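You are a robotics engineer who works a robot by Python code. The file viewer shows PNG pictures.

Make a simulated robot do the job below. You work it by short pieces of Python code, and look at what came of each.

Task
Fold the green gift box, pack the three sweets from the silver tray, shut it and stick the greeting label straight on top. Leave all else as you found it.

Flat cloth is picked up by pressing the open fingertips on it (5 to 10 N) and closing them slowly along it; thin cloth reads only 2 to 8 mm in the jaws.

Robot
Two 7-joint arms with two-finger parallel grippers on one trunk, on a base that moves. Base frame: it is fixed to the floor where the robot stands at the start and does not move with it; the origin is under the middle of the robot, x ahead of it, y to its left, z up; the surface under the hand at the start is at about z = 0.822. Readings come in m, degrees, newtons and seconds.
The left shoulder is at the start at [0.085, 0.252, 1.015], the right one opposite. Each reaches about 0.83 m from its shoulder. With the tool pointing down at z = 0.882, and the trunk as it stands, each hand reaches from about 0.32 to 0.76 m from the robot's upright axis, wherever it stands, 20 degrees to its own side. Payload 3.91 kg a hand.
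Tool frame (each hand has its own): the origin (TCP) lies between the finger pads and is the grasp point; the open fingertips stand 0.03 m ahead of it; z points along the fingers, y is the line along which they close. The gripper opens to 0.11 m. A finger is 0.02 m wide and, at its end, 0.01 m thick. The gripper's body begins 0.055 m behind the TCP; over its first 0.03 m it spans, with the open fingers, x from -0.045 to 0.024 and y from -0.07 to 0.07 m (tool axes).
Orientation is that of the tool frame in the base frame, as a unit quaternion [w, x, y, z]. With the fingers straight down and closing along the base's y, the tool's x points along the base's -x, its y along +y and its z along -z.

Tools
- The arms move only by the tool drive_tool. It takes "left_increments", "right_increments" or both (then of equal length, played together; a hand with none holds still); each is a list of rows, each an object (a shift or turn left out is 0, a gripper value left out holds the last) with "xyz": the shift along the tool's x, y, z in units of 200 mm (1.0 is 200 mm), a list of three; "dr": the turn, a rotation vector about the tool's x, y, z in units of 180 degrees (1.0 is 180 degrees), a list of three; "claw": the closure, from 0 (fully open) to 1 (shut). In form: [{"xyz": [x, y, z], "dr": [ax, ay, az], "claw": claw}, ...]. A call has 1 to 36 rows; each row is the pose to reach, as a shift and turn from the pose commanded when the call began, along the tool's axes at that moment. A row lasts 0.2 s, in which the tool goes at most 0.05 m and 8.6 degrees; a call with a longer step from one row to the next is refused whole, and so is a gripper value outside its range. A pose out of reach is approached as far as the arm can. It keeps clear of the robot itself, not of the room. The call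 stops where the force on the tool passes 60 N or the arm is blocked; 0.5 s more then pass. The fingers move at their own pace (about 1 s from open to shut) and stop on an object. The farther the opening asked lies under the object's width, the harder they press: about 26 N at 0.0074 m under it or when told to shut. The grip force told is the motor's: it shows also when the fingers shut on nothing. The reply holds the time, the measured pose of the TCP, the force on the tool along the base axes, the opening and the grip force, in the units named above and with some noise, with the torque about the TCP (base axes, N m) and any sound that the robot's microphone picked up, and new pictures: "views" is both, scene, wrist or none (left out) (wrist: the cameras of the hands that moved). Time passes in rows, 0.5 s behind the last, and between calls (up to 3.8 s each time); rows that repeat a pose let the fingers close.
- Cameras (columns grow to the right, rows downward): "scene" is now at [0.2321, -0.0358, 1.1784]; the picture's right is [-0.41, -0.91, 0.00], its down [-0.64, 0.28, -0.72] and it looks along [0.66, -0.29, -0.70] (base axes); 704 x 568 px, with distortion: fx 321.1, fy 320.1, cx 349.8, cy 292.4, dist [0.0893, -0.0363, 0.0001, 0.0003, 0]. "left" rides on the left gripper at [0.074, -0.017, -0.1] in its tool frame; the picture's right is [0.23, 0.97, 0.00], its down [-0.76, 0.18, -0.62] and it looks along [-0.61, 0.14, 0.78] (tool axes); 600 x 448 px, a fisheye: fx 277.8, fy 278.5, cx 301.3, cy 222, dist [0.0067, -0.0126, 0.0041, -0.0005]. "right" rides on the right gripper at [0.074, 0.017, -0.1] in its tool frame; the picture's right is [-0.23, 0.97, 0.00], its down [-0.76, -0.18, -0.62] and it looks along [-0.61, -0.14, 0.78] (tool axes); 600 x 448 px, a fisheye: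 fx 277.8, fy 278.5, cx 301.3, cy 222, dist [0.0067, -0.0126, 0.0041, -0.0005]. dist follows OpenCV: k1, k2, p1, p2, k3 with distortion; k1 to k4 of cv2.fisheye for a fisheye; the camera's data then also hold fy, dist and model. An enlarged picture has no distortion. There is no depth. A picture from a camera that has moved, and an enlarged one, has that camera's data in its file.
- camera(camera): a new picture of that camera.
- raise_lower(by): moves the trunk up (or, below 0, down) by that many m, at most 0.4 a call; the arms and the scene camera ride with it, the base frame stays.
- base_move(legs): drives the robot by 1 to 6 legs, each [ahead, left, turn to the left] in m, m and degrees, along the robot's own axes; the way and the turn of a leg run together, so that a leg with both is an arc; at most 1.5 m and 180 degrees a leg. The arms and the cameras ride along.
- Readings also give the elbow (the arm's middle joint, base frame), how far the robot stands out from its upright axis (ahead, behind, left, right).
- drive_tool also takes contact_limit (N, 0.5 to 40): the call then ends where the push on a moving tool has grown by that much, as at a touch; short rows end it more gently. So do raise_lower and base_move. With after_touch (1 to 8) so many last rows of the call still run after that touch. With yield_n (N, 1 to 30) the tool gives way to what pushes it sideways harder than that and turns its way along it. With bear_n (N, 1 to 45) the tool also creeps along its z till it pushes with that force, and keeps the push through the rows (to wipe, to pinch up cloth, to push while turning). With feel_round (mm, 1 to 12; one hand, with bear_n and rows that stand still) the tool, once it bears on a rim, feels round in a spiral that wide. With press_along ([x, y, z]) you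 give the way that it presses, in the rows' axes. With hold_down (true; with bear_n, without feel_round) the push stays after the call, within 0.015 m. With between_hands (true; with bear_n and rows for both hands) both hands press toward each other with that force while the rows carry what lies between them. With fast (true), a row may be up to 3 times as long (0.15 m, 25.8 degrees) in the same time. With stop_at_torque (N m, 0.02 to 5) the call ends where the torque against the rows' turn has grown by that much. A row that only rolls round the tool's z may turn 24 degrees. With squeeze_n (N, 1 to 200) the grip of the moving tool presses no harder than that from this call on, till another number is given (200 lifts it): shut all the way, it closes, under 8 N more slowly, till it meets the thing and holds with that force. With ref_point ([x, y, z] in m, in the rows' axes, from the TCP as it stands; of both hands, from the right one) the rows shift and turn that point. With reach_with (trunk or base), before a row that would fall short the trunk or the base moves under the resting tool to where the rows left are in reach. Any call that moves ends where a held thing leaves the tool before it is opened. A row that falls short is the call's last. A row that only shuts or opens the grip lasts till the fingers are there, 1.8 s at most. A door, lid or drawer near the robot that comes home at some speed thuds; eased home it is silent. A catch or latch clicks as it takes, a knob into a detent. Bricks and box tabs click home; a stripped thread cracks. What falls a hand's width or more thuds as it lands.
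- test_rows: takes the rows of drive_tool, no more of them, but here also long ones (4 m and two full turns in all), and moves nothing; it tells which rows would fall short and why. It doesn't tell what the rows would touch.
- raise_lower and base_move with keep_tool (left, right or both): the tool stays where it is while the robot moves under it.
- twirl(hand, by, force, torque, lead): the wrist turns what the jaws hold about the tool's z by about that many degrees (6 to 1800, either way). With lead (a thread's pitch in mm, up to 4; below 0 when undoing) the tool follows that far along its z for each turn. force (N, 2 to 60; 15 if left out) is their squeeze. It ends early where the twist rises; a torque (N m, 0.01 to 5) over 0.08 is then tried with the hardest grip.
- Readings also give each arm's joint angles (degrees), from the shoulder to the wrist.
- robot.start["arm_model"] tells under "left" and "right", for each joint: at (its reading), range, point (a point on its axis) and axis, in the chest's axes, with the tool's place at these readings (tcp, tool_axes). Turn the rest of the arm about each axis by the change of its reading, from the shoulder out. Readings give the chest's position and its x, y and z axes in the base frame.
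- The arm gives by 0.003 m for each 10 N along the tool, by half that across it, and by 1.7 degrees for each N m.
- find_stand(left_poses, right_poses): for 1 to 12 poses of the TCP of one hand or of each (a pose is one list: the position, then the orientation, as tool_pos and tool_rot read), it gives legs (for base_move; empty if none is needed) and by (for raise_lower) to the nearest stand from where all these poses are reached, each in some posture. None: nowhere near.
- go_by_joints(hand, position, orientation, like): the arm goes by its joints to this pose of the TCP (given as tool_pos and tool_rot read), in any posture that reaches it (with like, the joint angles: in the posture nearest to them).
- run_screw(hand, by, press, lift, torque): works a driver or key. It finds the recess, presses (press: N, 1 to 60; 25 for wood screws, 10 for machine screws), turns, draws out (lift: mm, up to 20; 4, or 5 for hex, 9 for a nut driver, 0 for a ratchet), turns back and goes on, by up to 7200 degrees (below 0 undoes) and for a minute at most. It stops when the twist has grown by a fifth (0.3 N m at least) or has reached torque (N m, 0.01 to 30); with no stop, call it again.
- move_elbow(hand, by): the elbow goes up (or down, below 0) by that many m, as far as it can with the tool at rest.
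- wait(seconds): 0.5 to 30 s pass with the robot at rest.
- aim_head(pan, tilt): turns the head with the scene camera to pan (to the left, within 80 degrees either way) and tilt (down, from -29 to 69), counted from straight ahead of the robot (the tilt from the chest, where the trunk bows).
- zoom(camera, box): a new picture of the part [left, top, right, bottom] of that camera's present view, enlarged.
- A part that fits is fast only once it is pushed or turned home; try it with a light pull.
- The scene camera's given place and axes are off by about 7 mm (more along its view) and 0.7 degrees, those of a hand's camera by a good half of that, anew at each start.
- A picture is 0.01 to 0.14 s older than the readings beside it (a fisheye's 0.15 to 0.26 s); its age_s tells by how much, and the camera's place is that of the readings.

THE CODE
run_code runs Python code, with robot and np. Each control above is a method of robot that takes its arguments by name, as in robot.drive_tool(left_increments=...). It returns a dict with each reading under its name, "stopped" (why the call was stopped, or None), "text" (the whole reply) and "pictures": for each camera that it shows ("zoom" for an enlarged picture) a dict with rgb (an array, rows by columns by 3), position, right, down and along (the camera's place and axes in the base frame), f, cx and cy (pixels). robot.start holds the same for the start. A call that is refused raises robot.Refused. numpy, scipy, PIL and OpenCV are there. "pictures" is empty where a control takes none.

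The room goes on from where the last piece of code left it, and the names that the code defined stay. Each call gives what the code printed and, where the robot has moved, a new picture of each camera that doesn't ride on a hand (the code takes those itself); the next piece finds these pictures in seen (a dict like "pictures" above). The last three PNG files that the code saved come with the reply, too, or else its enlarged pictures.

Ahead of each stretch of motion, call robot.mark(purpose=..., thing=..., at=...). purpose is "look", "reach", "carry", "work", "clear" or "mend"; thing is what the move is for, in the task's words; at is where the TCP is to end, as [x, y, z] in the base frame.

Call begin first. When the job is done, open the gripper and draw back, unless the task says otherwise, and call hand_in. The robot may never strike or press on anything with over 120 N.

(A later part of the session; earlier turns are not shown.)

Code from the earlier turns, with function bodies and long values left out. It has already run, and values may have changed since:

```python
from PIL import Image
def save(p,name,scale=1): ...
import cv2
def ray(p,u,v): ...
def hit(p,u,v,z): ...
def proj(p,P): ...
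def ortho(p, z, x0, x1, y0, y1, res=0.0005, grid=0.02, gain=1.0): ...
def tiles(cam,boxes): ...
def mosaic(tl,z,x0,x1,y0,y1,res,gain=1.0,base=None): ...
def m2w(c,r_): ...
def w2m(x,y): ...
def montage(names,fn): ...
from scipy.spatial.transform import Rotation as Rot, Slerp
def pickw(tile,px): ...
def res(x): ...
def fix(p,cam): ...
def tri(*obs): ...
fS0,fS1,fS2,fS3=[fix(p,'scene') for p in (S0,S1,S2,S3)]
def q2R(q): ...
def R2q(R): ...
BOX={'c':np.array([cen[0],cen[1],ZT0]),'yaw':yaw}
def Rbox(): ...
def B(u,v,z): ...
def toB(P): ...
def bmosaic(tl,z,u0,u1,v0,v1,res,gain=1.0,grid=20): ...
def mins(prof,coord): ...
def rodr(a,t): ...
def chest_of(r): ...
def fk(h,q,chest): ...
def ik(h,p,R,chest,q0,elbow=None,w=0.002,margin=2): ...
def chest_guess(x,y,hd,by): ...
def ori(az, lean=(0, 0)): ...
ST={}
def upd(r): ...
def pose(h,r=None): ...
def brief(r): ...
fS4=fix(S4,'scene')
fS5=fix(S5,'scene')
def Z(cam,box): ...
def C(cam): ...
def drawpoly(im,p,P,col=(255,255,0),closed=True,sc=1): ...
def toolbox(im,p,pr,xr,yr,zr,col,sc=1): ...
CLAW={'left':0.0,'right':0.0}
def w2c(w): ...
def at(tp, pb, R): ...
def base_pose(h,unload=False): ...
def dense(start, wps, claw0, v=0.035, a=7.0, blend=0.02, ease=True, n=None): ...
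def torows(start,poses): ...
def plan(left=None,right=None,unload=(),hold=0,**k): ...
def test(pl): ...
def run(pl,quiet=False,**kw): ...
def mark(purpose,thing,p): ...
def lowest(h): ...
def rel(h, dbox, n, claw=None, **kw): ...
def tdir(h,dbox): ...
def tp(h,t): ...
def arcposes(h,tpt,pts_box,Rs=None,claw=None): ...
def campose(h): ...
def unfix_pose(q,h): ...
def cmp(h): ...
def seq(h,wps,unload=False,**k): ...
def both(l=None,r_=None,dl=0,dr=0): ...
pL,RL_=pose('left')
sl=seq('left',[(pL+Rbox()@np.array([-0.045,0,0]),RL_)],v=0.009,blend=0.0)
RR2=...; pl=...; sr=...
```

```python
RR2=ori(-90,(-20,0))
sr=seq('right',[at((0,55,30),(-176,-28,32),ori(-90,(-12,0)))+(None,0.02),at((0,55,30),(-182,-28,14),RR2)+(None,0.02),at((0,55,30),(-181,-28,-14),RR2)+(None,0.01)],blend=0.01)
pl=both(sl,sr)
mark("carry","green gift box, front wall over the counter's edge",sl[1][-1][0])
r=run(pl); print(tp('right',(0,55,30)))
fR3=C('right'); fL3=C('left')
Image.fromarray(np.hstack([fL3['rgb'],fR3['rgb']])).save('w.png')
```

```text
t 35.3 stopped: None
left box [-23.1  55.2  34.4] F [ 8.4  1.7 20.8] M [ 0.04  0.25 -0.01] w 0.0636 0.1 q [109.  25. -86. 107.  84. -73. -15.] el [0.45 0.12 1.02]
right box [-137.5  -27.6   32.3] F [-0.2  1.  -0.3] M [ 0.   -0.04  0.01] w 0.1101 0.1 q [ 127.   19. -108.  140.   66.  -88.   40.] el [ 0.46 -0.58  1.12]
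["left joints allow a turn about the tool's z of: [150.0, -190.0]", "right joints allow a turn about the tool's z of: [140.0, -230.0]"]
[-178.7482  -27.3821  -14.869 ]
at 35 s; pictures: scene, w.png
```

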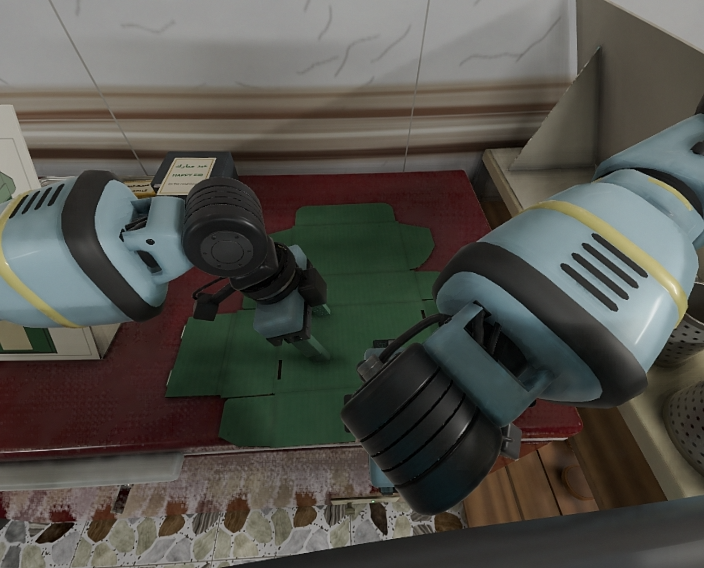

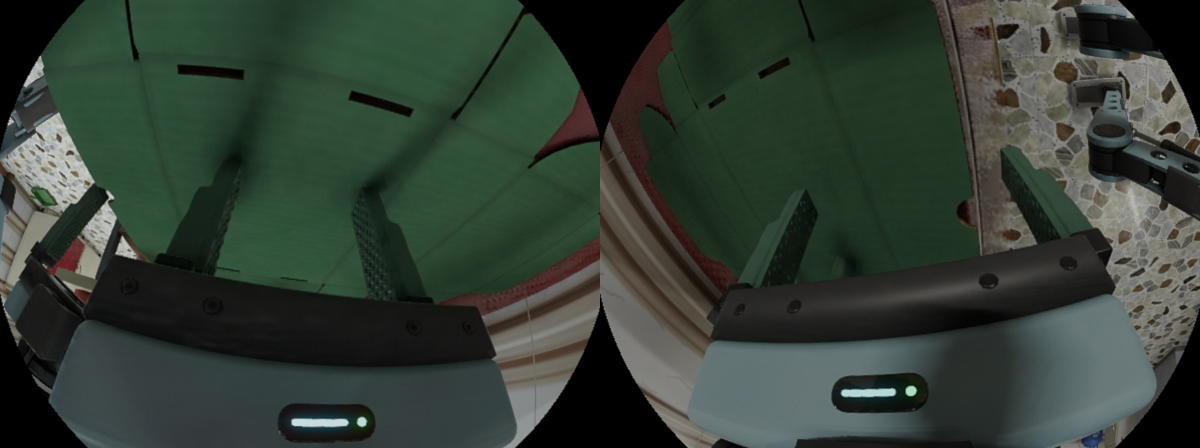

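```python
BOX0=dict(BOX)
def B0(u,v,z): return BOX0['c']+Rot.from_euler('z',BOX0['yaw']).as_matrix()@np.array([u,v,z])/1000.
def toB0(P): return Rot.from_euler('z',BOX0['yaw']).as_matrix().T@(np.array(P)-BOX0['c'])*1000
zs1=Z('scene',[150,290,370,460]); zs2=Z('scene',[250,190,470,360])
zr=Z('right',[90,0,260,130]); zr2=Z('right',[300,120,440,260])
a=bmosaic([C('scene'),zs1,zs2],3,-200,310,-270,270,0.5,1.6); b=bmosaic([fR3,zr,zr2],3,-200,60,-270,270,0.5,1.6)
Image.fromarray(np.vstack([a,b])).save('o.png')
```

```text
at 35 s; pictures: o.png
```

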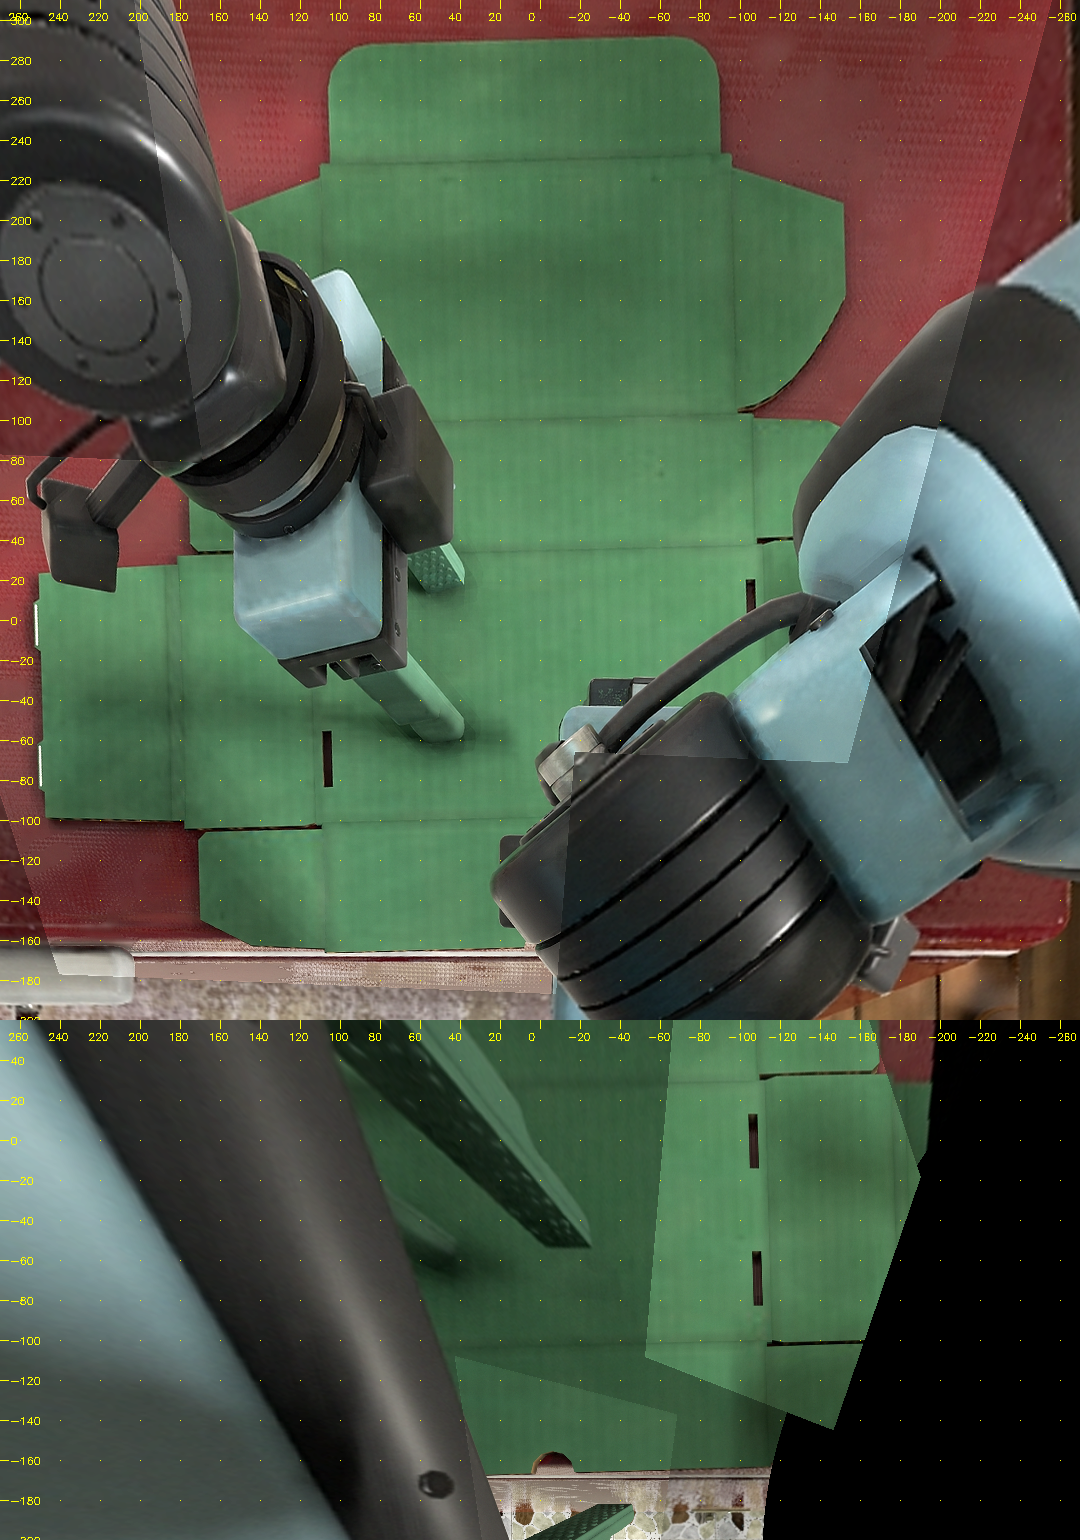

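```python
pL,RL_=pose('left')
mark("carry","green gift box, front wall over the counter's edge",pL+Rbox()@np.array([-0.012,0,0]))
r=rel('left',(-12,0,0),5)
def slot_find(pics,su,sv,z=3,win=14,show=None):
    res=0.2
    im=bmosaic(pics,z,su-14-win,su+14+win,sv-win,sv+win,res,1.0,grid=0).astype(float)
    g=im[...,1]; med=np.median(g[g>0]) if (g>0).any() else 0
    m=((g<0.55*med)&(im.sum(2)>0)).astype(np.uint8)
    n,lab,stt,cc=cv2.connectedComponentsWithStats(m)
    best=None
    for i in range(1,n):
        h_=stt[i,3]*res; w_=stt[i,2]*res; a_=stt[i,4]*res*res
        if 24<h_<32 and w_<9 and 70<a_<170: best=(su+14+win-cc[i][1]*res,sv+win-cc[i][0]*res)
    return best
def fitbox(pairs,apply=True):
    A=np.array([p[0] for p in pairs],float);Bm=np.array([p[1] for p in pairs],float)
    ca,cb=A.mean(0),Bm.mean(0); a=A-ca;b=Bm-cb
    th=np.arctan2((a[:,0]*b[:,1]-a[:,1]*b[:,0]).sum(),(a*b).sum()); Rm=np.array([[np.cos(th),-np.sin(th)],[np.sin(th),np.cos(th)]])
    t=cb-Rm@ca; print('shift',t.round(1),'turn',np.degrees(th).round(2),'res',np.abs(A@Rm.T+t-Bm).max().round(1))
    if apply: BOX['c']=B(t[0],t[1],0); BOX['yaw']+=th
BOX['c']=B0(-42,0,0); BOX['yaw']=BOX0['yaw']+np.radians(1.4)
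zs1=Z('scene',[150,290,370,460]); zs2=Z('scene',[250,190,470,360]); zr=Z('right',[90,0,260,130]); zr2=Z('right',[300,120,440,260]); fR3=C('right')
for su in (-35.2,35.2):
    for sv in (107,-107):
        print(su,sv,slot_find([zs1],su,sv),slot_find([zs2],su,sv),slot_find([zr],su,sv),slot_find([C('left')],su,sv))
a=bmosaic([C('scene'),zs1,zs2],3,-160,340,-270,270,0.5,1.6); b=bmosaic([fR3,zr,zr2],3,-160,60,-270,270,0.5,1.6)
Image.fromarray(np.vstack([a,b])).save('o.png')
```

```text
t 36.6 stopped: None
left box [-36.7  56.1  34.4] F [ 6.9  3.3 20. ] M [ 0.08  0.18 -0.07] w 0.064 0.0 q [109.  26. -86. 110.  84. -73. -13.] el [0.45 0.12 1.03]
right box [-137.4  -27.6   32.4] F [-0.5  0.3 -0.2] M [-0.02  0.01  0.01] w 0.1101 0.1 q [ 127.   19. -108.  140.   66.  -88.   40.] el [ 0.46 -0.58  1.12]
["left joints allow a turn about the tool's z of: [160.0, -200.0]"]
-35.2 107 (np.float64(-35.315167785234905), np.float64(106.68093959731543)) None None (np.float64(-40.12534647366801), np.float64(100.89639667385279))
-35.2 -107 None None (np.float64(-37.57988431876608), np.float64(-108.28071979434448)) None
35.2 107 None None None (np.float64(31.467837674136888), np.float64(101.46983646274984))
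35.2 -107 None None (np.float64(31.159844307492705), np.float64(-107.73194939993513)) None
at 37 s; pictures: scene, o.png
```

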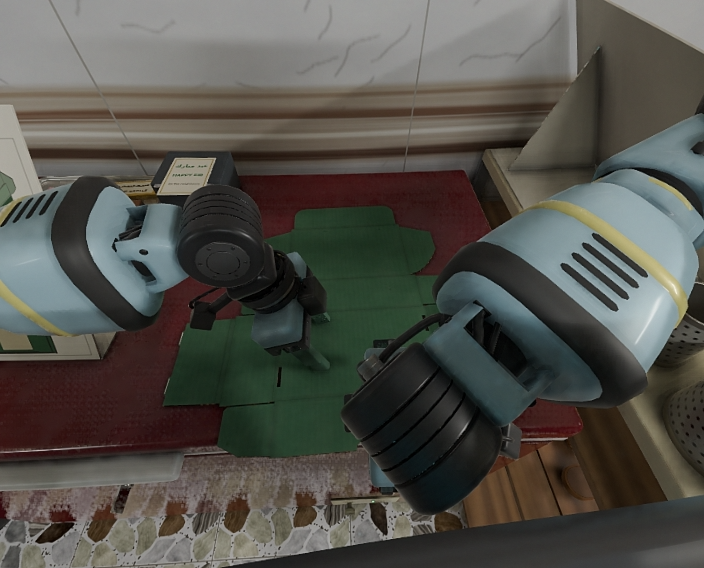

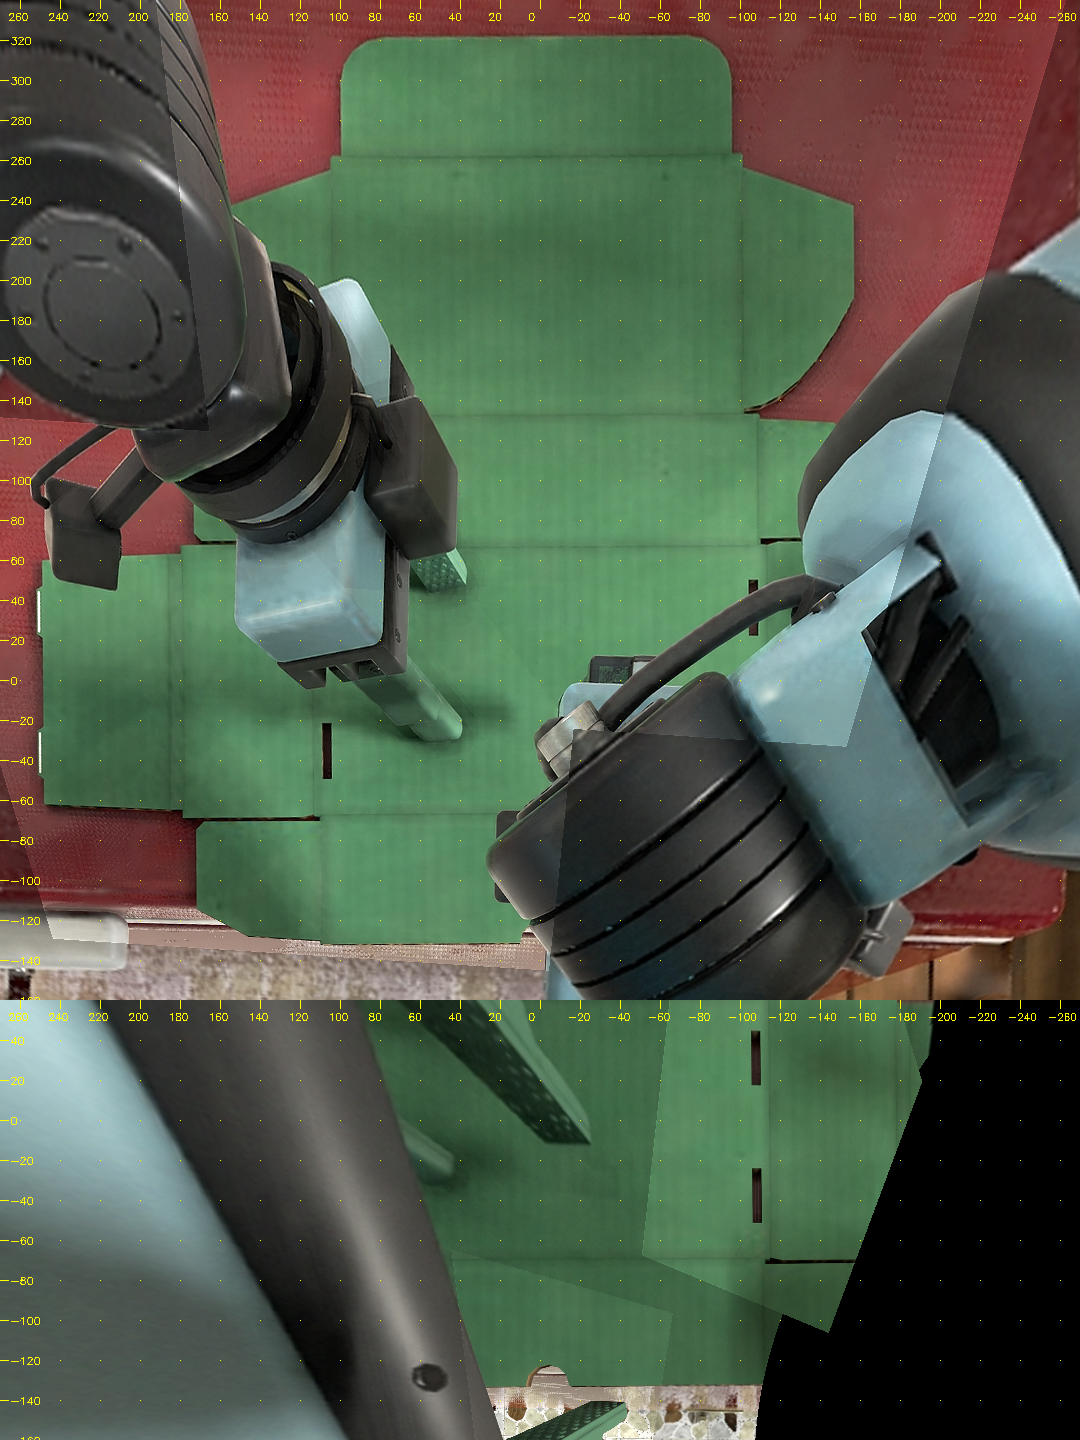

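```python
def front_pose(th,v=-28):
    t=np.radians(th); ln=-np.interp(th,[0,30,80],[20,20,0]); R=ori(-90,(ln,0))
    d=np.array([-np.cos(t),0,np.sin(t)]); nrm=np.array([-np.sin(t),0,-np.cos(t)])  # along the wall, outward normal
    h0=np.array([-67,v,1.5])
    if th<=90: return at((0,55,14),h0+65*d+1.5*nrm+np.array([1.0,0,0]),R)
    return at((0,55,30),h0+49*d+1.5*nrm+np.array([1.0,0,0]),R)
pl=plan(right=[front_pose(t)+(None,0.012) for t in (0,10,20,30,40,50)],blend=0.005,hold=3)
mark("work","front wall of the green gift box",pl[1]['right'][-1][0])
r=run(pl); print([l for l in r['text'].split('\n') if 'force' in l or 'mean' in l])
fR3=C('right'); fL3=C('left')
Image.fromarray(np.hstack([fL3['rgb'],fR3['rgb']])).save('w.png')
```

```text
t 38.8 stopped: None
left box [ 6.5 55.7 34.4] F [ 8.5  2.5 19.1] M [0.06 0.2  0.04] w 0.064 0.1 q [109.  26. -86. 110.  84. -73. -12.] el [0.45 0.12 1.03]
right box [-61.  -27.7  76.1] F [-7.9 -2.5  2.6] M [-0.03  0.38  0.15] w 0.1101 0.2 q [ 131.   26. -100.  133.   82.  -83.   20.] el [ 0.44 -0.62  1.14]
["right joints allow a turn about the tool's z of: [150.0, -190.0]"]
['left_contact_force: [8.7, 1.9, 19.1]', 'left_mean force: [8.1, 0.47, 19.11]', 'left_grasp_force: 0.1', 'right_contact_force: [-8.1, -1.9, 2.6]', 'right_mean force: [-7.66, -0.55, 2.66]', 'right_grasp_force: 0.2']
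at 39 s; pictures: scene, w.png
```

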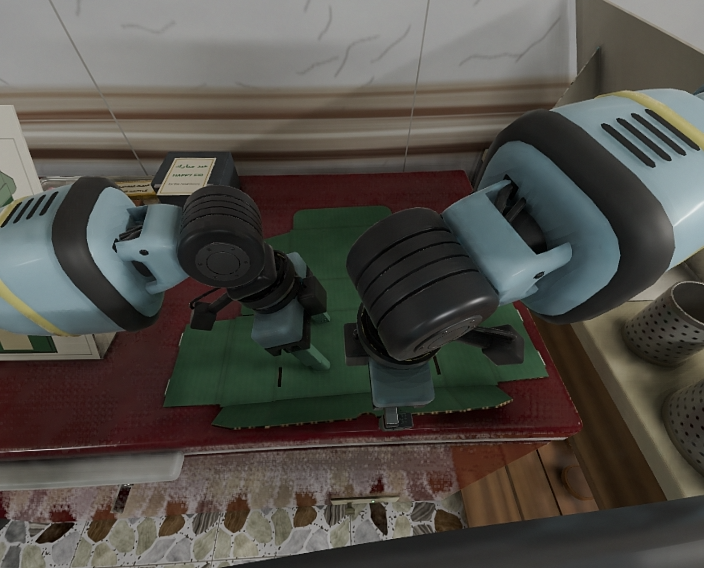

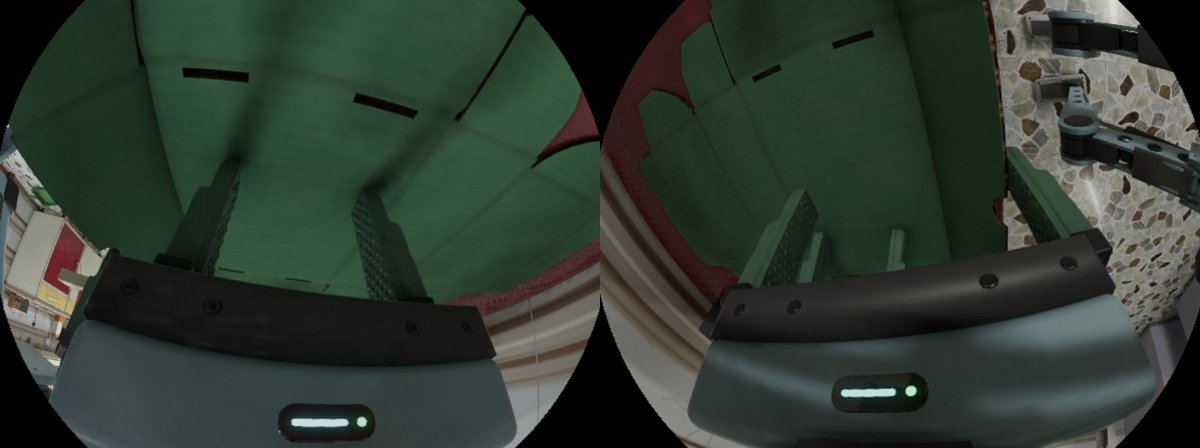

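```python
sl=seq('left',[(pose('left')[0]+np.array([0,0,-0.003]),pose('left')[1])],v=0.002,ease=False)
def front_pose2(th,du=3.0):
    p,R=front_pose(th); return p+Rbox()@np.array([du,0,0])/1000,R
sr=seq('right',[front_pose2(t)+(None,0.014) for t in (60,70,80,90,100,107)],unload=True,blend=0.005)
sr=(sr[0],sr[1]+[sr[1][-1]]*2)
mark("work","front wall of the green gift box",sr[1][-1][0])
r=run(both(sl,sr,dr=1)); print([l for l in r['text'].split('\n') if 'mean' in l]); print(tp('right',(0,55,30)))
fR3=C('right'); fL3=C('left')
Image.fromarray(np.hstack([fL3['rgb'],fR3['rgb']])).save('w.png')
```

```text
t 40.7 stopped: None
left box [ 6.5 55.8 34.3] F [ 7.9 -0.6 24.8] M [-0.01  0.3   0.1 ] w 0.0638 0.0 q [108.  26. -86. 110.  84. -72. -12.] el [0.45 0.12 1.02]
right box [  3.5 -27.7  78.7] F [-5.2  1.7 -0.8] M [0.01 0.08 0.  ] w 0.1101 0.1 q [129.  28. -98. 114.  94. -83.  -0.] el [ 0.44 -0.63  1.13]
["left joints allow a turn about the tool's z of: [160.0, -200.0]", "right joints allow a turn about the tool's z of: [170.0, -170.0]"]
['left_mean force: [7.9, 0.15, 26.12]', 'right_mean force: [-4.21, 1.48, -0.75]']
[-51.3333 -27.4614  48.3092]
at 41 s; pictures: scene, w.png
```

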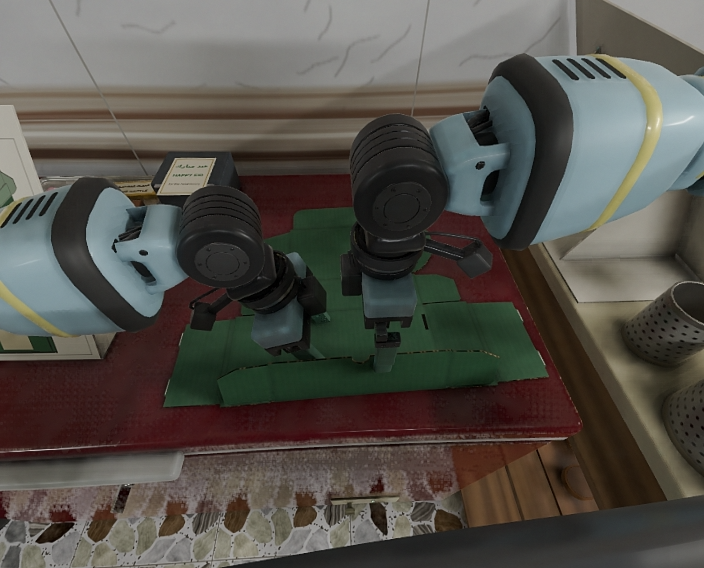

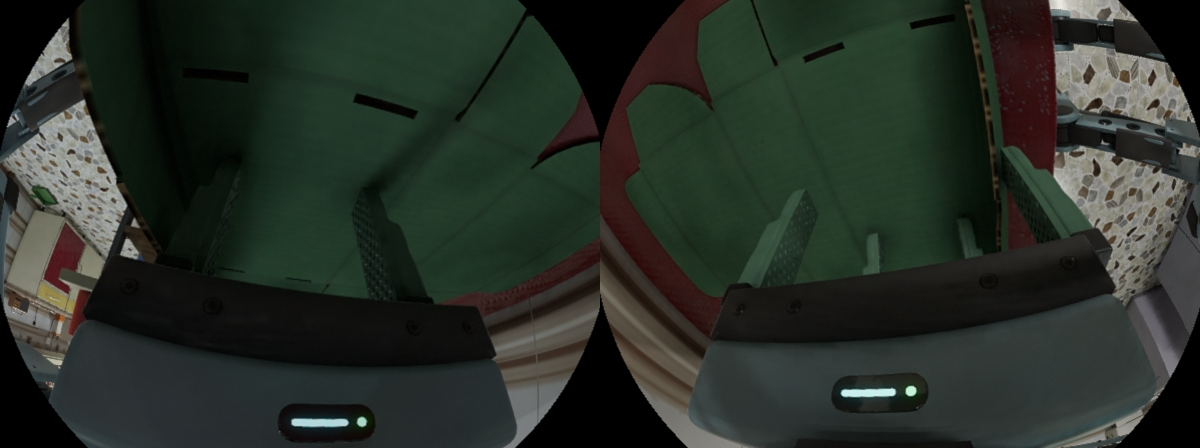

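```python
ANG=dict(F=105,Bk=0,eFL=1.5,eFR=1.5,eBL=1.5,eBR=1.5,OL=0,SL=0,IL=1.5,OR=0,SR=0,IR=1.5,lid=0,dL=0,dR=0,tuck=0)
def hingeT(pt,axis,deg):
    T=np.eye(4); Rm=rodr(np.array(axis,float),np.radians(deg)); pt=np.array(list(pt)+[1.5]); T[:3,:3]=Rm; T[:3,3]=pt-Rm@pt; return T
def panels(A=None):
    A={**ANG,**(A or {})}; out={}
    I=np.eye(4); out['base']=(I,[(-67,-113),(67,-113),(67,113),(-67,113)])
    TF=hingeT((-67,0),(0,1,0),A['F']); out['F']=(TF,[(-67,-110),(-67,110),(-132,110),(-132,11),(-121,0),(-132,-11),(-132,-110)])
    TB=hingeT((67,0),(0,-1,0),A['Bk']); out['Bk']=(TB,[(67,-110),(67,110),(132,110),(132,-110)])
    TL=TB@hingeT((132,0),(0,-1,0),A['lid']); out['lid']=(TL,[(132,-102.5),(132,102.5),(262.5,102.5),(262.5,-102.5)])
    out['tuck']=(TL@hingeT((262.5,0),(0,-1,0),A['tuck']),[(262.5,-97.5),(262.5,97.5),(301,97.5),(316,91),(323,76),(323,-76),(316,-91),(301,-97.5)])
    for s,n in ((1,'L'),(-1,'R')):
        for su,m,T in ((-1,'F',TF),(1,'B',TB)):
            out['e'+m+n]=(T@hingeT((0,110*s),(s,0,0),A['e'+m+n]),[(su*a,s*b) for a,b in ((70,110),(70,169),(74,172.5),(114,172.5),(127.5,147),(130,110))])
        TO=hingeT((0,113.3*s),(s,0,0),A['O'+n]); out['O'+n]=(TO,[(a,s*b) for a,b in ((-68.5,113.3),(68.5,113.3),(68.5,178.7),(-68.5,178.7))])
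        TS_=TO@hingeT((0,178.7*s),(s,0,0),A['S'+n]); out['S'+n]=(TS_,[(a,s*b) for a,b in ((-64,178.7),(64,178.7),(64,185.3),(-64,185.3))])
        out['I'+n]=(TS_@hingeT((0,185.3*s),(s,0,0),A['I'+n]),[(a,s*b) for a,b in ((-64,185.3),(64,185.3),(61,248.5),(48.5,248.5),(46.5,251.3),(24,251.3),(22,248.5),(-22,248.5),(-24,251.3),(-46.5,251.3),(-48.5,248.5),(-61,248.5))])
        out['d'+n]=(TL@hingeT((0,102.5*s),(s,0,0),A['d'+n]),[(a,s*b) for a,b in ((134,102.5),(139,116),(152,133),(170,147),(189,158.5),(237,158.5),(256,102.5))])
    return out
def ppt(name,u,v,z=1.5,A=None): return (panels(A)[name][0]@np.array([u,v,z,1.]))[:3]
def overlay(p,A=None,sc=1.5,gain=1.5,only=None,zs=(1.5,)):
    im=cv2.resize(p['rgb'],None,fx=sc,fy=sc,interpolation=cv2.INTER_CUBIC); im=np.clip(im.astype(float)*gain,0,255).astype(np.uint8)
    for n,(T,poly) in panels(A).items():
        if only and n not in only: continue
        for z in zs: drawpoly(im,p,[B(*(T@np.array([a,b,z,1.]))[:3]) for a,b in poly],sc=sc)
    for su in (-1,1):
        for sv in (-1,1): drawpoly(im,p,[B(su*a,sv*b,3) for a,b in ((21.4,104.7),(49.1,104.7),(49.1,109.3),(21.4,109.3))],(255,0,255),sc=sc)
    return im
def show(im,fn='ov.png'): Image.fromarray(im).save(fn)
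mark("clear","front wall of the green gift box",pose('right')[0]+Rbox()@np.array([-0.04,0,0.005]))
r=run(plan(right=[(pose('right')[0]+Rbox()@np.array([-0.04,0,0.005]),pose('right')[1])],v=0.012))
zs=Z('scene',[200,270,540,440]); fR3=C('right')
show(overlay(zs,dict(F=80))); save(fR3,'r.png',1.5)
```

```text
t 42.3 stopped: None
left box [ 6.5 55.8 34.3] F [ 6.3  1.6 25.6] M [0.03 0.27 0.07] w 0.0639 0.1 q [109.  26. -85. 110.  84. -73. -12.] el [0.45 0.13 1.02]
right box [-34.8 -29.5  83.4] F [ 0.5 -0.8 -0.4] M [-0.03 -0.04  0.01] w 0.1101 0.0 q [131.  28. -98. 122.  95. -82.   7.] el [ 0.44 -0.63  1.13]
["right joints allow a turn about the tool's z of: [180.0, -180.0]"]
at 42 s; pictures: scene, ov.png, r.png
```

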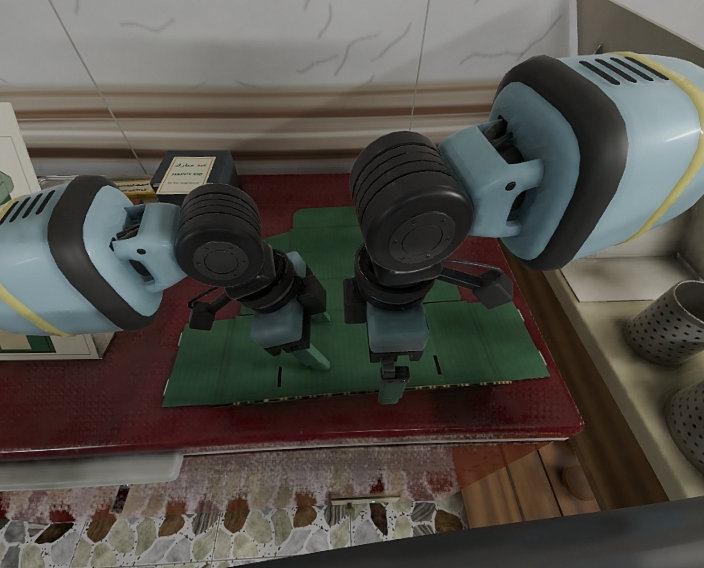

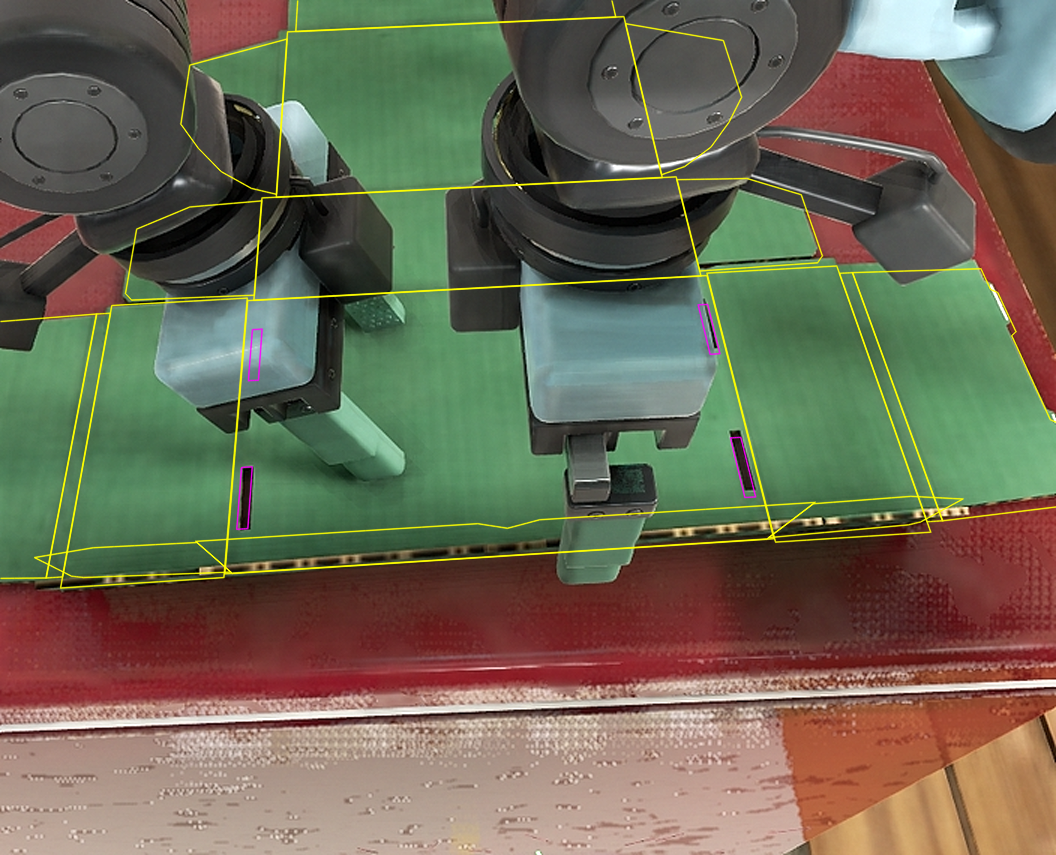

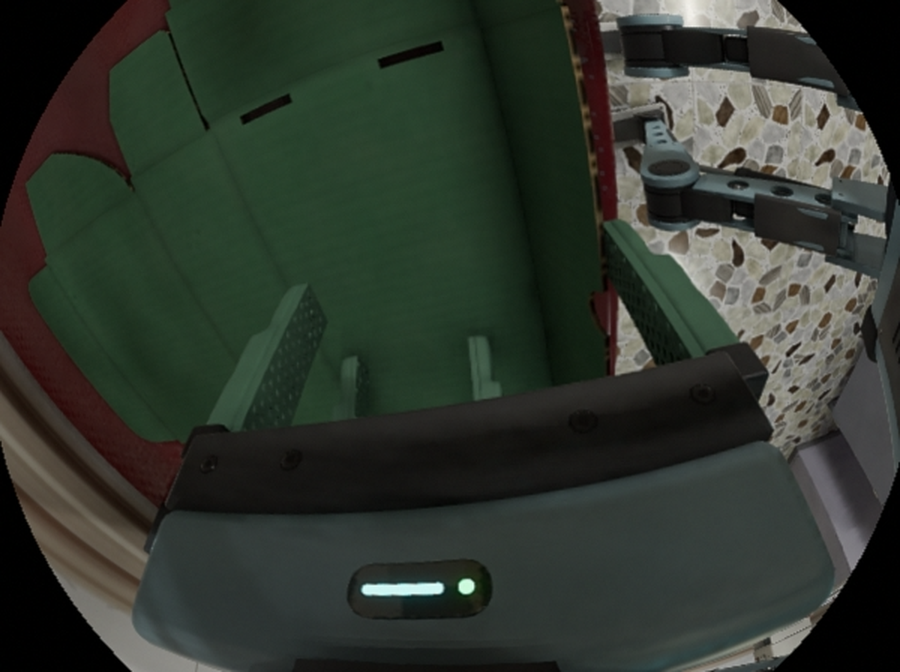

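```python
from matplotlib.path import Path as MPath
```

```text
Traceback (most recent call last):
  File "code42", line 2, in <module>
    from matplotlib.path import Path as MPath
ModuleNotFoundError: No module named 'matplotlib'
at 42 s; pictures: none, as the robot has not moved
```

```python
def hand_boxes(h,w):
    s=1 if h=='right' else -1; y=w/2
    bx={'f+':((-10,10),(y,y+10),(5,30)),'f-':((-10,10),(-y-10,-y),(5,30)),
        'F+':((-10.5,10.5),(y,y+14),(-55,5)),'F-':((-10.5,10.5),(-y-14,-y),(-55,5)),
        'c+':((-12,12),(y,y+15),(-68,-42)),'c-':((-12,12),(-y-15,-y),(-68,-42)),
        'body':((-25,25),(-51,51),(-106,-55)),'cable':((-45,-24),(-18,18),(-104,-60)),
        'wrist':((-38,38),(-38,38),(-150,-105)),'cam':((60,97),(s*17-22,s*17+22),(-128,-92)),'brk':((30,70),(s*10-12,s*10+12),(-140,-112))}
    return bx
def sd_boxes(Pt,bx):
    out={}
    for n,b in bx.items():
        b=np.array(b,float); c=b.mean(1); e=(b[:,1]-b[:,0])/2; q=np.abs(Pt-c)-e
        out[n]=(np.linalg.norm(np.maximum(q,0),axis=1)+np.minimum(q.max(1),0))
    return out
_PS={}
def panel_samples(n,poly,step=4):
    if n not in _PS:
        P=np.array(poly,np.float32); pts_=[]
        for i in range(len(P)):
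            a,b=P[i],P[(i+1)%len(P)]; k=max(1,int(np.linalg.norm(b-a)/2.5)); pts_+=[a+(b-a)*j/k for j in range(k)]
        for a in np.arange(P[:,0].min(),P[:,0].max(),step):
            for b in np.arange(P[:,1].min(),P[:,1].max(),step):
                if cv2.pointPolygonTest(P,(float(a),float(b)),False)>0: pts_.append((a,b))
        pts_=np.array(pts_,float); _PS[n]=np.c_[pts_,np.full(len(pts_),1.5),np.ones(len(pts_))]
    return _PS[n]
def clear(h,pr,w,A=None,thr=12,skip=()):
    p,R=pr[:2]; pb=toB(p); Rb_=Rbox().T@R; bx=hand_boxes(h,w); res={}
    for n,(T,poly) in panels(A).items():
        if n in skip: continue
        Pt=((panel_samples(n,poly)@T.T)[:,:3]-pb)@Rb_
        d=sd_boxes(Pt,bx)
        for grp,keys in (('fing',('f+','f-','F+','F-')),('hand',('c+','c-','body','cable','wrist','cam','brk'))):
            k=min(keys,key=lambda k:d[k].min()); m=d[k].min()-1.5
            if m<thr: res[n+':'+k]=round(float(m),1)
    zmin={n:min((pb+Rb_@np.array([x,y,z]))[2] for x in b[0] for y in b[1] for z in b[2]) for n,b in bx.items()}
    k=min(zmin,key=zmin.get)
    if zmin[k]<thr: res['table:'+k]=round(float(zmin[k]),1)
    return res
def quad(a,b,c,d,n=30):
    a,b,c,d=map(np.array,(a,b,c,d)); return np.array([(a*(1-s)+b*s)*(1-t)+(d*(1-s)+c*s)*t for s in np.linspace(0,1,n) for t in np.linspace(0,1,n)])
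def cyl(x,y,r_,z0,z1): return np.array([[x+r_*np.cos(a),y+r_*np.sin(a),z] for a in np.linspace(0,6.28,24) for z in np.linspace(z0,z1,6)])
fS6=C('scene')
print('own card top right',tri((fS1,465,141),(fS2,50,114),(fS6,12,103)))
print('their gusset top',tri((fS3,299,46),(fS4,293,96)),' far gusset top',tri((fS4,207,78),(fS5,590,60)))
OBS={'card':np.vstack([quad((0.529,0.046,0.822),(0.584,0.4725,0.822),(0.735,0.457,1.086),(0.6805,0.0305,1.086),40),quad((0.529,0.046,0.826),(0.584,0.4725,0.826),(0.77,0.45,0.826),(0.716,0.023,0.826),20)]),
 'card2':np.vstack([quad((0.505,-0.84,0.85),(0.93,-0.88,0.85),(0.95,-0.73,1.114),(0.5216,-0.685,1.114),40),quad((0.589,-0.636,0.855),(0.575,-0.82,0.855),(0.59,-0.706,1.06),(0.59,-0.706,1.06),15)]),
 'table2':quad((0.12,-0.57,0.85),(0.935,-0.655,0.85),(0.93,-0.9,0.85),(0.1,-0.8,0.85),40),
 'cups':np.vstack([cyl(0.44,-0.675,0.035,0.85,0.945),cyl(0.327,-0.69,0.058,0.85,0.932),cyl(0.17,-0.70,0.078,0.85,0.955),cyl(0.35,-0.89,0.11,0.85,0.98)]),
 'disp':np.vstack([quad((0.83,0.021,z),(0.819,-0.098,z),(0.95,-0.11,z),(0.96,0.009,z),10) for z in (0.83,0.86,0.89)]+[quad((0.8044,0.003,0.891),(0.795,-0.074,0.891),(0.82,-0.076,0.891),(0.83,0.0,0.891),8)]),
 'wall':quad((1.02,0.5,0.82),(0.915,-0.6,0.82),(0.915,-0.6,1.4),(1.02,0.5,1.4),50)}
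def segd(P,a,b):
    t=np.clip((P-a)@(b-a)/((b-a)@(b-a)),0,1); return np.linalg.norm(P-a-t[:,None]*(b-a),axis=1)
def envclear(h,pr,w,P=None,thr=50):
    p,R=pr[:2]; res={}
    for n,O in OBS.items():
        d=sd_boxes((O-p)@R*1000,hand_boxes(h,w)); d={k:v.min() for k,v in d.items()}
        wc=p-R[:,2]*0.19; d['wjoint']=np.linalg.norm(O-wc,axis=1).min()*1000-55
        if P is not None:
            d['fore']=segd(O,P[3],P[3]+(wc-P[3])*0.72).min()*1000-60; d['elbow']=np.linalg.norm(O-P[3],axis=1).min()*1000-75; d['upper']=segd(O,P[1],P[3]).min()*1000-65
        k=min(d,key=d.get)
        if d[k]<thr: res[n+':'+k]=int(d[k])
    return res
def armcheck(h,poses,w=None,every=1,thr=50,chest=None,q=None,verbose=True):
    ch=chest or chest_of(ST['r']); q=np.array(ST['r'][h+'_joint angles']) if q is None else q
    for i,pr in enumerate(poses):
        q,e,er,P=ik(h,pr[0],pr[1],ch,q)
        if verbose and (i%every==0 or i==len(poses)-1): print(i,q.round(0),'err %.3f %.1f'%(e,er),'el',P[3].round(2),envclear(h,pr,w if w is not None else 110*(1-pr[2]),P,thr))
    return q
for h in ('left','right'):
    p,R,P=fk(h,ST['r'][h+'_joint angles'],chest_of(ST['r'])); print(h,envclear(h,pose(h),80,P,120))
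im=fS6['rgb'].copy()
for n,O in OBS.items():
    if n=='wall': continue
    for uv in proj(fS6,O):
        if 0<=uv[0]<704 and 0<=uv[1]<568: im[int(uv[1]),int(uv[0])]=(255,0,255)
show(cv2.resize(im,None,fx=1.5,fy=1.5))
```

```text
own card top right (array([0.6833, 0.0307, 1.0847]), [0.0015, 0.0019, 0.0004])
their gusset top (array([ 0.5917, -0.7061,  1.06  ]), [0.0019, 0.0019])  far gusset top (array([ 0.6913, -0.5932,  1.0979]), [0.0036, 0.0036])
left {'card:fore': 95}
right {'card2:elbow': 24, 'cups:upper': 108}
at 42 s; pictures: ov.png
```

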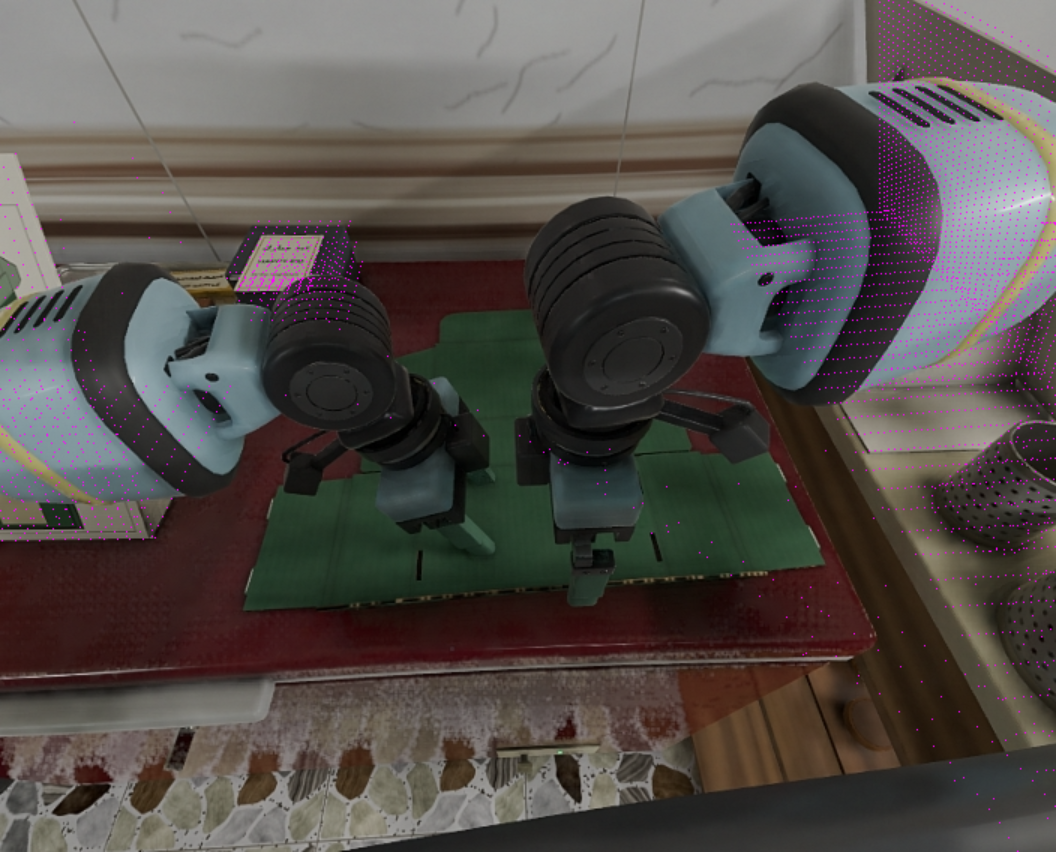

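```python
BOX['c']=B(1.2,0,0); BOX['yaw']+=np.radians(0.45)
def stick(side,el,az,roll=0):
    # fingers point inward and down by el; the wrist lies on the side (+1 left), swung toward the robot by az; camera up (roll about the fingers)
    R=Rbox().T@ori(-90*side,(0,side*(90-el)))
    return Rbox()@Rot.from_euler('z',side*az,degrees=True).as_matrix()@R@Rot.from_euler('z',roll,degrees=True).as_matrix()
ch=chest_of(ST['r']); ql=np.array(ST['r']['left_joint angles'])
for el,az in ((30,0),(30,15),(25,15)):
  for q0 in (ql+np.array([0,0,0,0,0,0,170]),ql+np.array([0,0,0,0,0,0,-150])):
    pr=at((0,0,30),(115,98,11),stick(1,el,az))
    q,e,er,P=ik('left',*pr,ch,q0); print(el,az,q.round(0),round(e,4),round(er,1),P[3].round(2),envclear('left',pr,0,P,80))
```

```text
30 0 [ 85.  34. -59.  86. 111. -60. 117.] 0.0 0.0 [0.38 0.17 0.93] {'card:fore': -28}
30 0 [ 137.   24. -145.   86.   29.   41. -125.] 0.0 0.0 [0.45 0.12 1.15] {'card:fore': -11}
30 15 [ 85.  41. -66.  99. 100. -42. 138.] 0.0 0.0 [0.37 0.21 0.94] {'card:wjoint': 7}
30 15 [ 138.   30. -142.   99.   45.   21. -136.] 0.0 0.0 [0.43 0.16 1.15] {'card:wjoint': 7}
25 15 [ 80.  41. -61.  98. 104. -41. 131.] 0.0 0.0 [0.36 0.2  0.92] {'card:wjoint': -2}
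25 15 [ 133.   34. -137.   98.   43.   23. -138.] 0.0 0.0 [0.43 0.17 1.12] {'card:wjoint': -2}
at 42 s; pictures: none, as the robot has not moved
```

```python
BOX1=dict(BOX); print(toB0(BOX['c']),np.degrees(BOX['yaw']-BOX0['yaw']))
def setbox(u0,v0,dyaw): BOX['c']=B0(u0,v0,0); BOX['yaw']=BOX0['yaw']+np.radians(dyaw)
qr=np.array(ST['r']['right_joint angles'])
for h,side,(u0,v0,dy) in (('left',1,(-41,-25,2)),('left',1,(-41,-25,14)),('right',-1,(-41,65,2)),('right',-1,(-41,60,-8))):
    setbox(u0,v0,dy); print(h,u0,v0,dy)
    for el,az in ((30,0),(30,12)):
      q_=ql if h=='left' else qr
      for q0 in (q_+np.array([0,0,0,0,0,0,150]),q_+np.array([0,0,0,0,0,0,-150])):
        pr=at((0,0,30),(115,98*side,11),stick(side,el,az))
        q,e,er,P=ik(h,*pr,ch,q0); print('  ',el,az,q.round(0),round(e,4),round(er,1),P[3].round(2),envclear(h,pr,0,P,80))
BOX.update(BOX1)
```

```text
[-40.8004   0.0293   0.    ] 1.8500000000000003
left -41 -25 2
   30 0 [ 87.  33. -63.  87. 110. -57. 119.] 0.0 0.0 [0.39 0.16 0.93] {'card:fore': -20}
   30 0 [ 137.   21. -145.   87.   32.   38. -126.] 0.0 0.0 [0.45 0.11 1.15] {'card:fore': 0}
   30 12 [ 87.  38. -68.  97. 101. -42. 136.] 0.0 0.0 [0.38 0.19 0.94] {'card:fore': 3}
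   30 12 [ 137.   26. -141.   97.   44.   23. -134.] 0.0 0.0 [0.44 0.13 1.15] {'card:fore': 21}
left -41 -25 14
   30 0 [ 86.  43. -68. 103. 102. -41. 136.] 0.0 0.0 [0.36 0.21 0.95] {'card:wjoint': 12}
   30 0 [ 139.   31. -142.  103.   44.   21. -138.] 0.0 0.0 [0.43 0.16 1.15] {'card:wjoint': 12}
   30 12 [ 85.  46. -71. 111.  78. -33. 164.] 0.0 0.0 [0.35 0.23 0.95] {'card:wjoint': 40}
   30 12 [ 124.   43. -121.  111.   72.   -3. -170.] 0.0 0.0 [0.4  0.21 1.09] {'card:wjoint': 40}
right -41 65 2
   30 0 [ 91.  47. -72.  93. 122. -48. 115.] 0.0 0.0 [ 0.36 -0.72  0.97] {'card2:fore': 40, 'table2:fore': 44, 'cups:fore': -45}
   30 0 [ 138.   33. -145.   93.   27.   36. -125.] 0.0 0.0 [ 0.42 -0.67  1.15] {'card2:fore': 19, 'table2:wjoint': 76, 'cups:fore': 61}
   30 12 [ 94.  51. -79. 103. 112. -32. 132.] 0.0 0.0 [ 0.35 -0.74  0.99] {'card2:fore': 61, 'table2:fore': 48, 'cups:fore': -38}
   30 12 [ 140.   37. -145.  103.   44.   22. -138.] 0.0 0.0 [ 0.41 -0.68  1.15] {'card2:fore': 27, 'table2:wjoint': 77, 'cups:fore': 49}
right -41 60 -8
   30 0 [ 93.  56. -79. 106. 117. -34. 126.] 0.0 0.0 [ 0.33 -0.76  0.99] {'card2:fore': 61, 'table2:fore': 47, 'cups:elbow': -44}
   30 0 [ 141.   42. -145.  106.   33.   22. -132.] 0.0 0.0 [ 0.39 -0.71  1.15] {'card2:fore': 29, 'table2:wjoint': 60, 'cups:fore': 28}
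   30 12 [102.  59. -93. 114.  94. -18. 157.] 0.0 0.0 [ 0.33 -0.77  1.02] {'card2:fore': 77, 'table2:fore': 55, 'cups:elbow': -27}
   30 12 [ 135.   50. -135.  114.   61.    5. -158.] 0.0 0.0 [ 0.37 -0.74  1.12] {'card2:fore': 51, 'table2:wjoint': 66, 'cups:fore': 10}
at 42 s; pictures: none, as the robot has not moved
```

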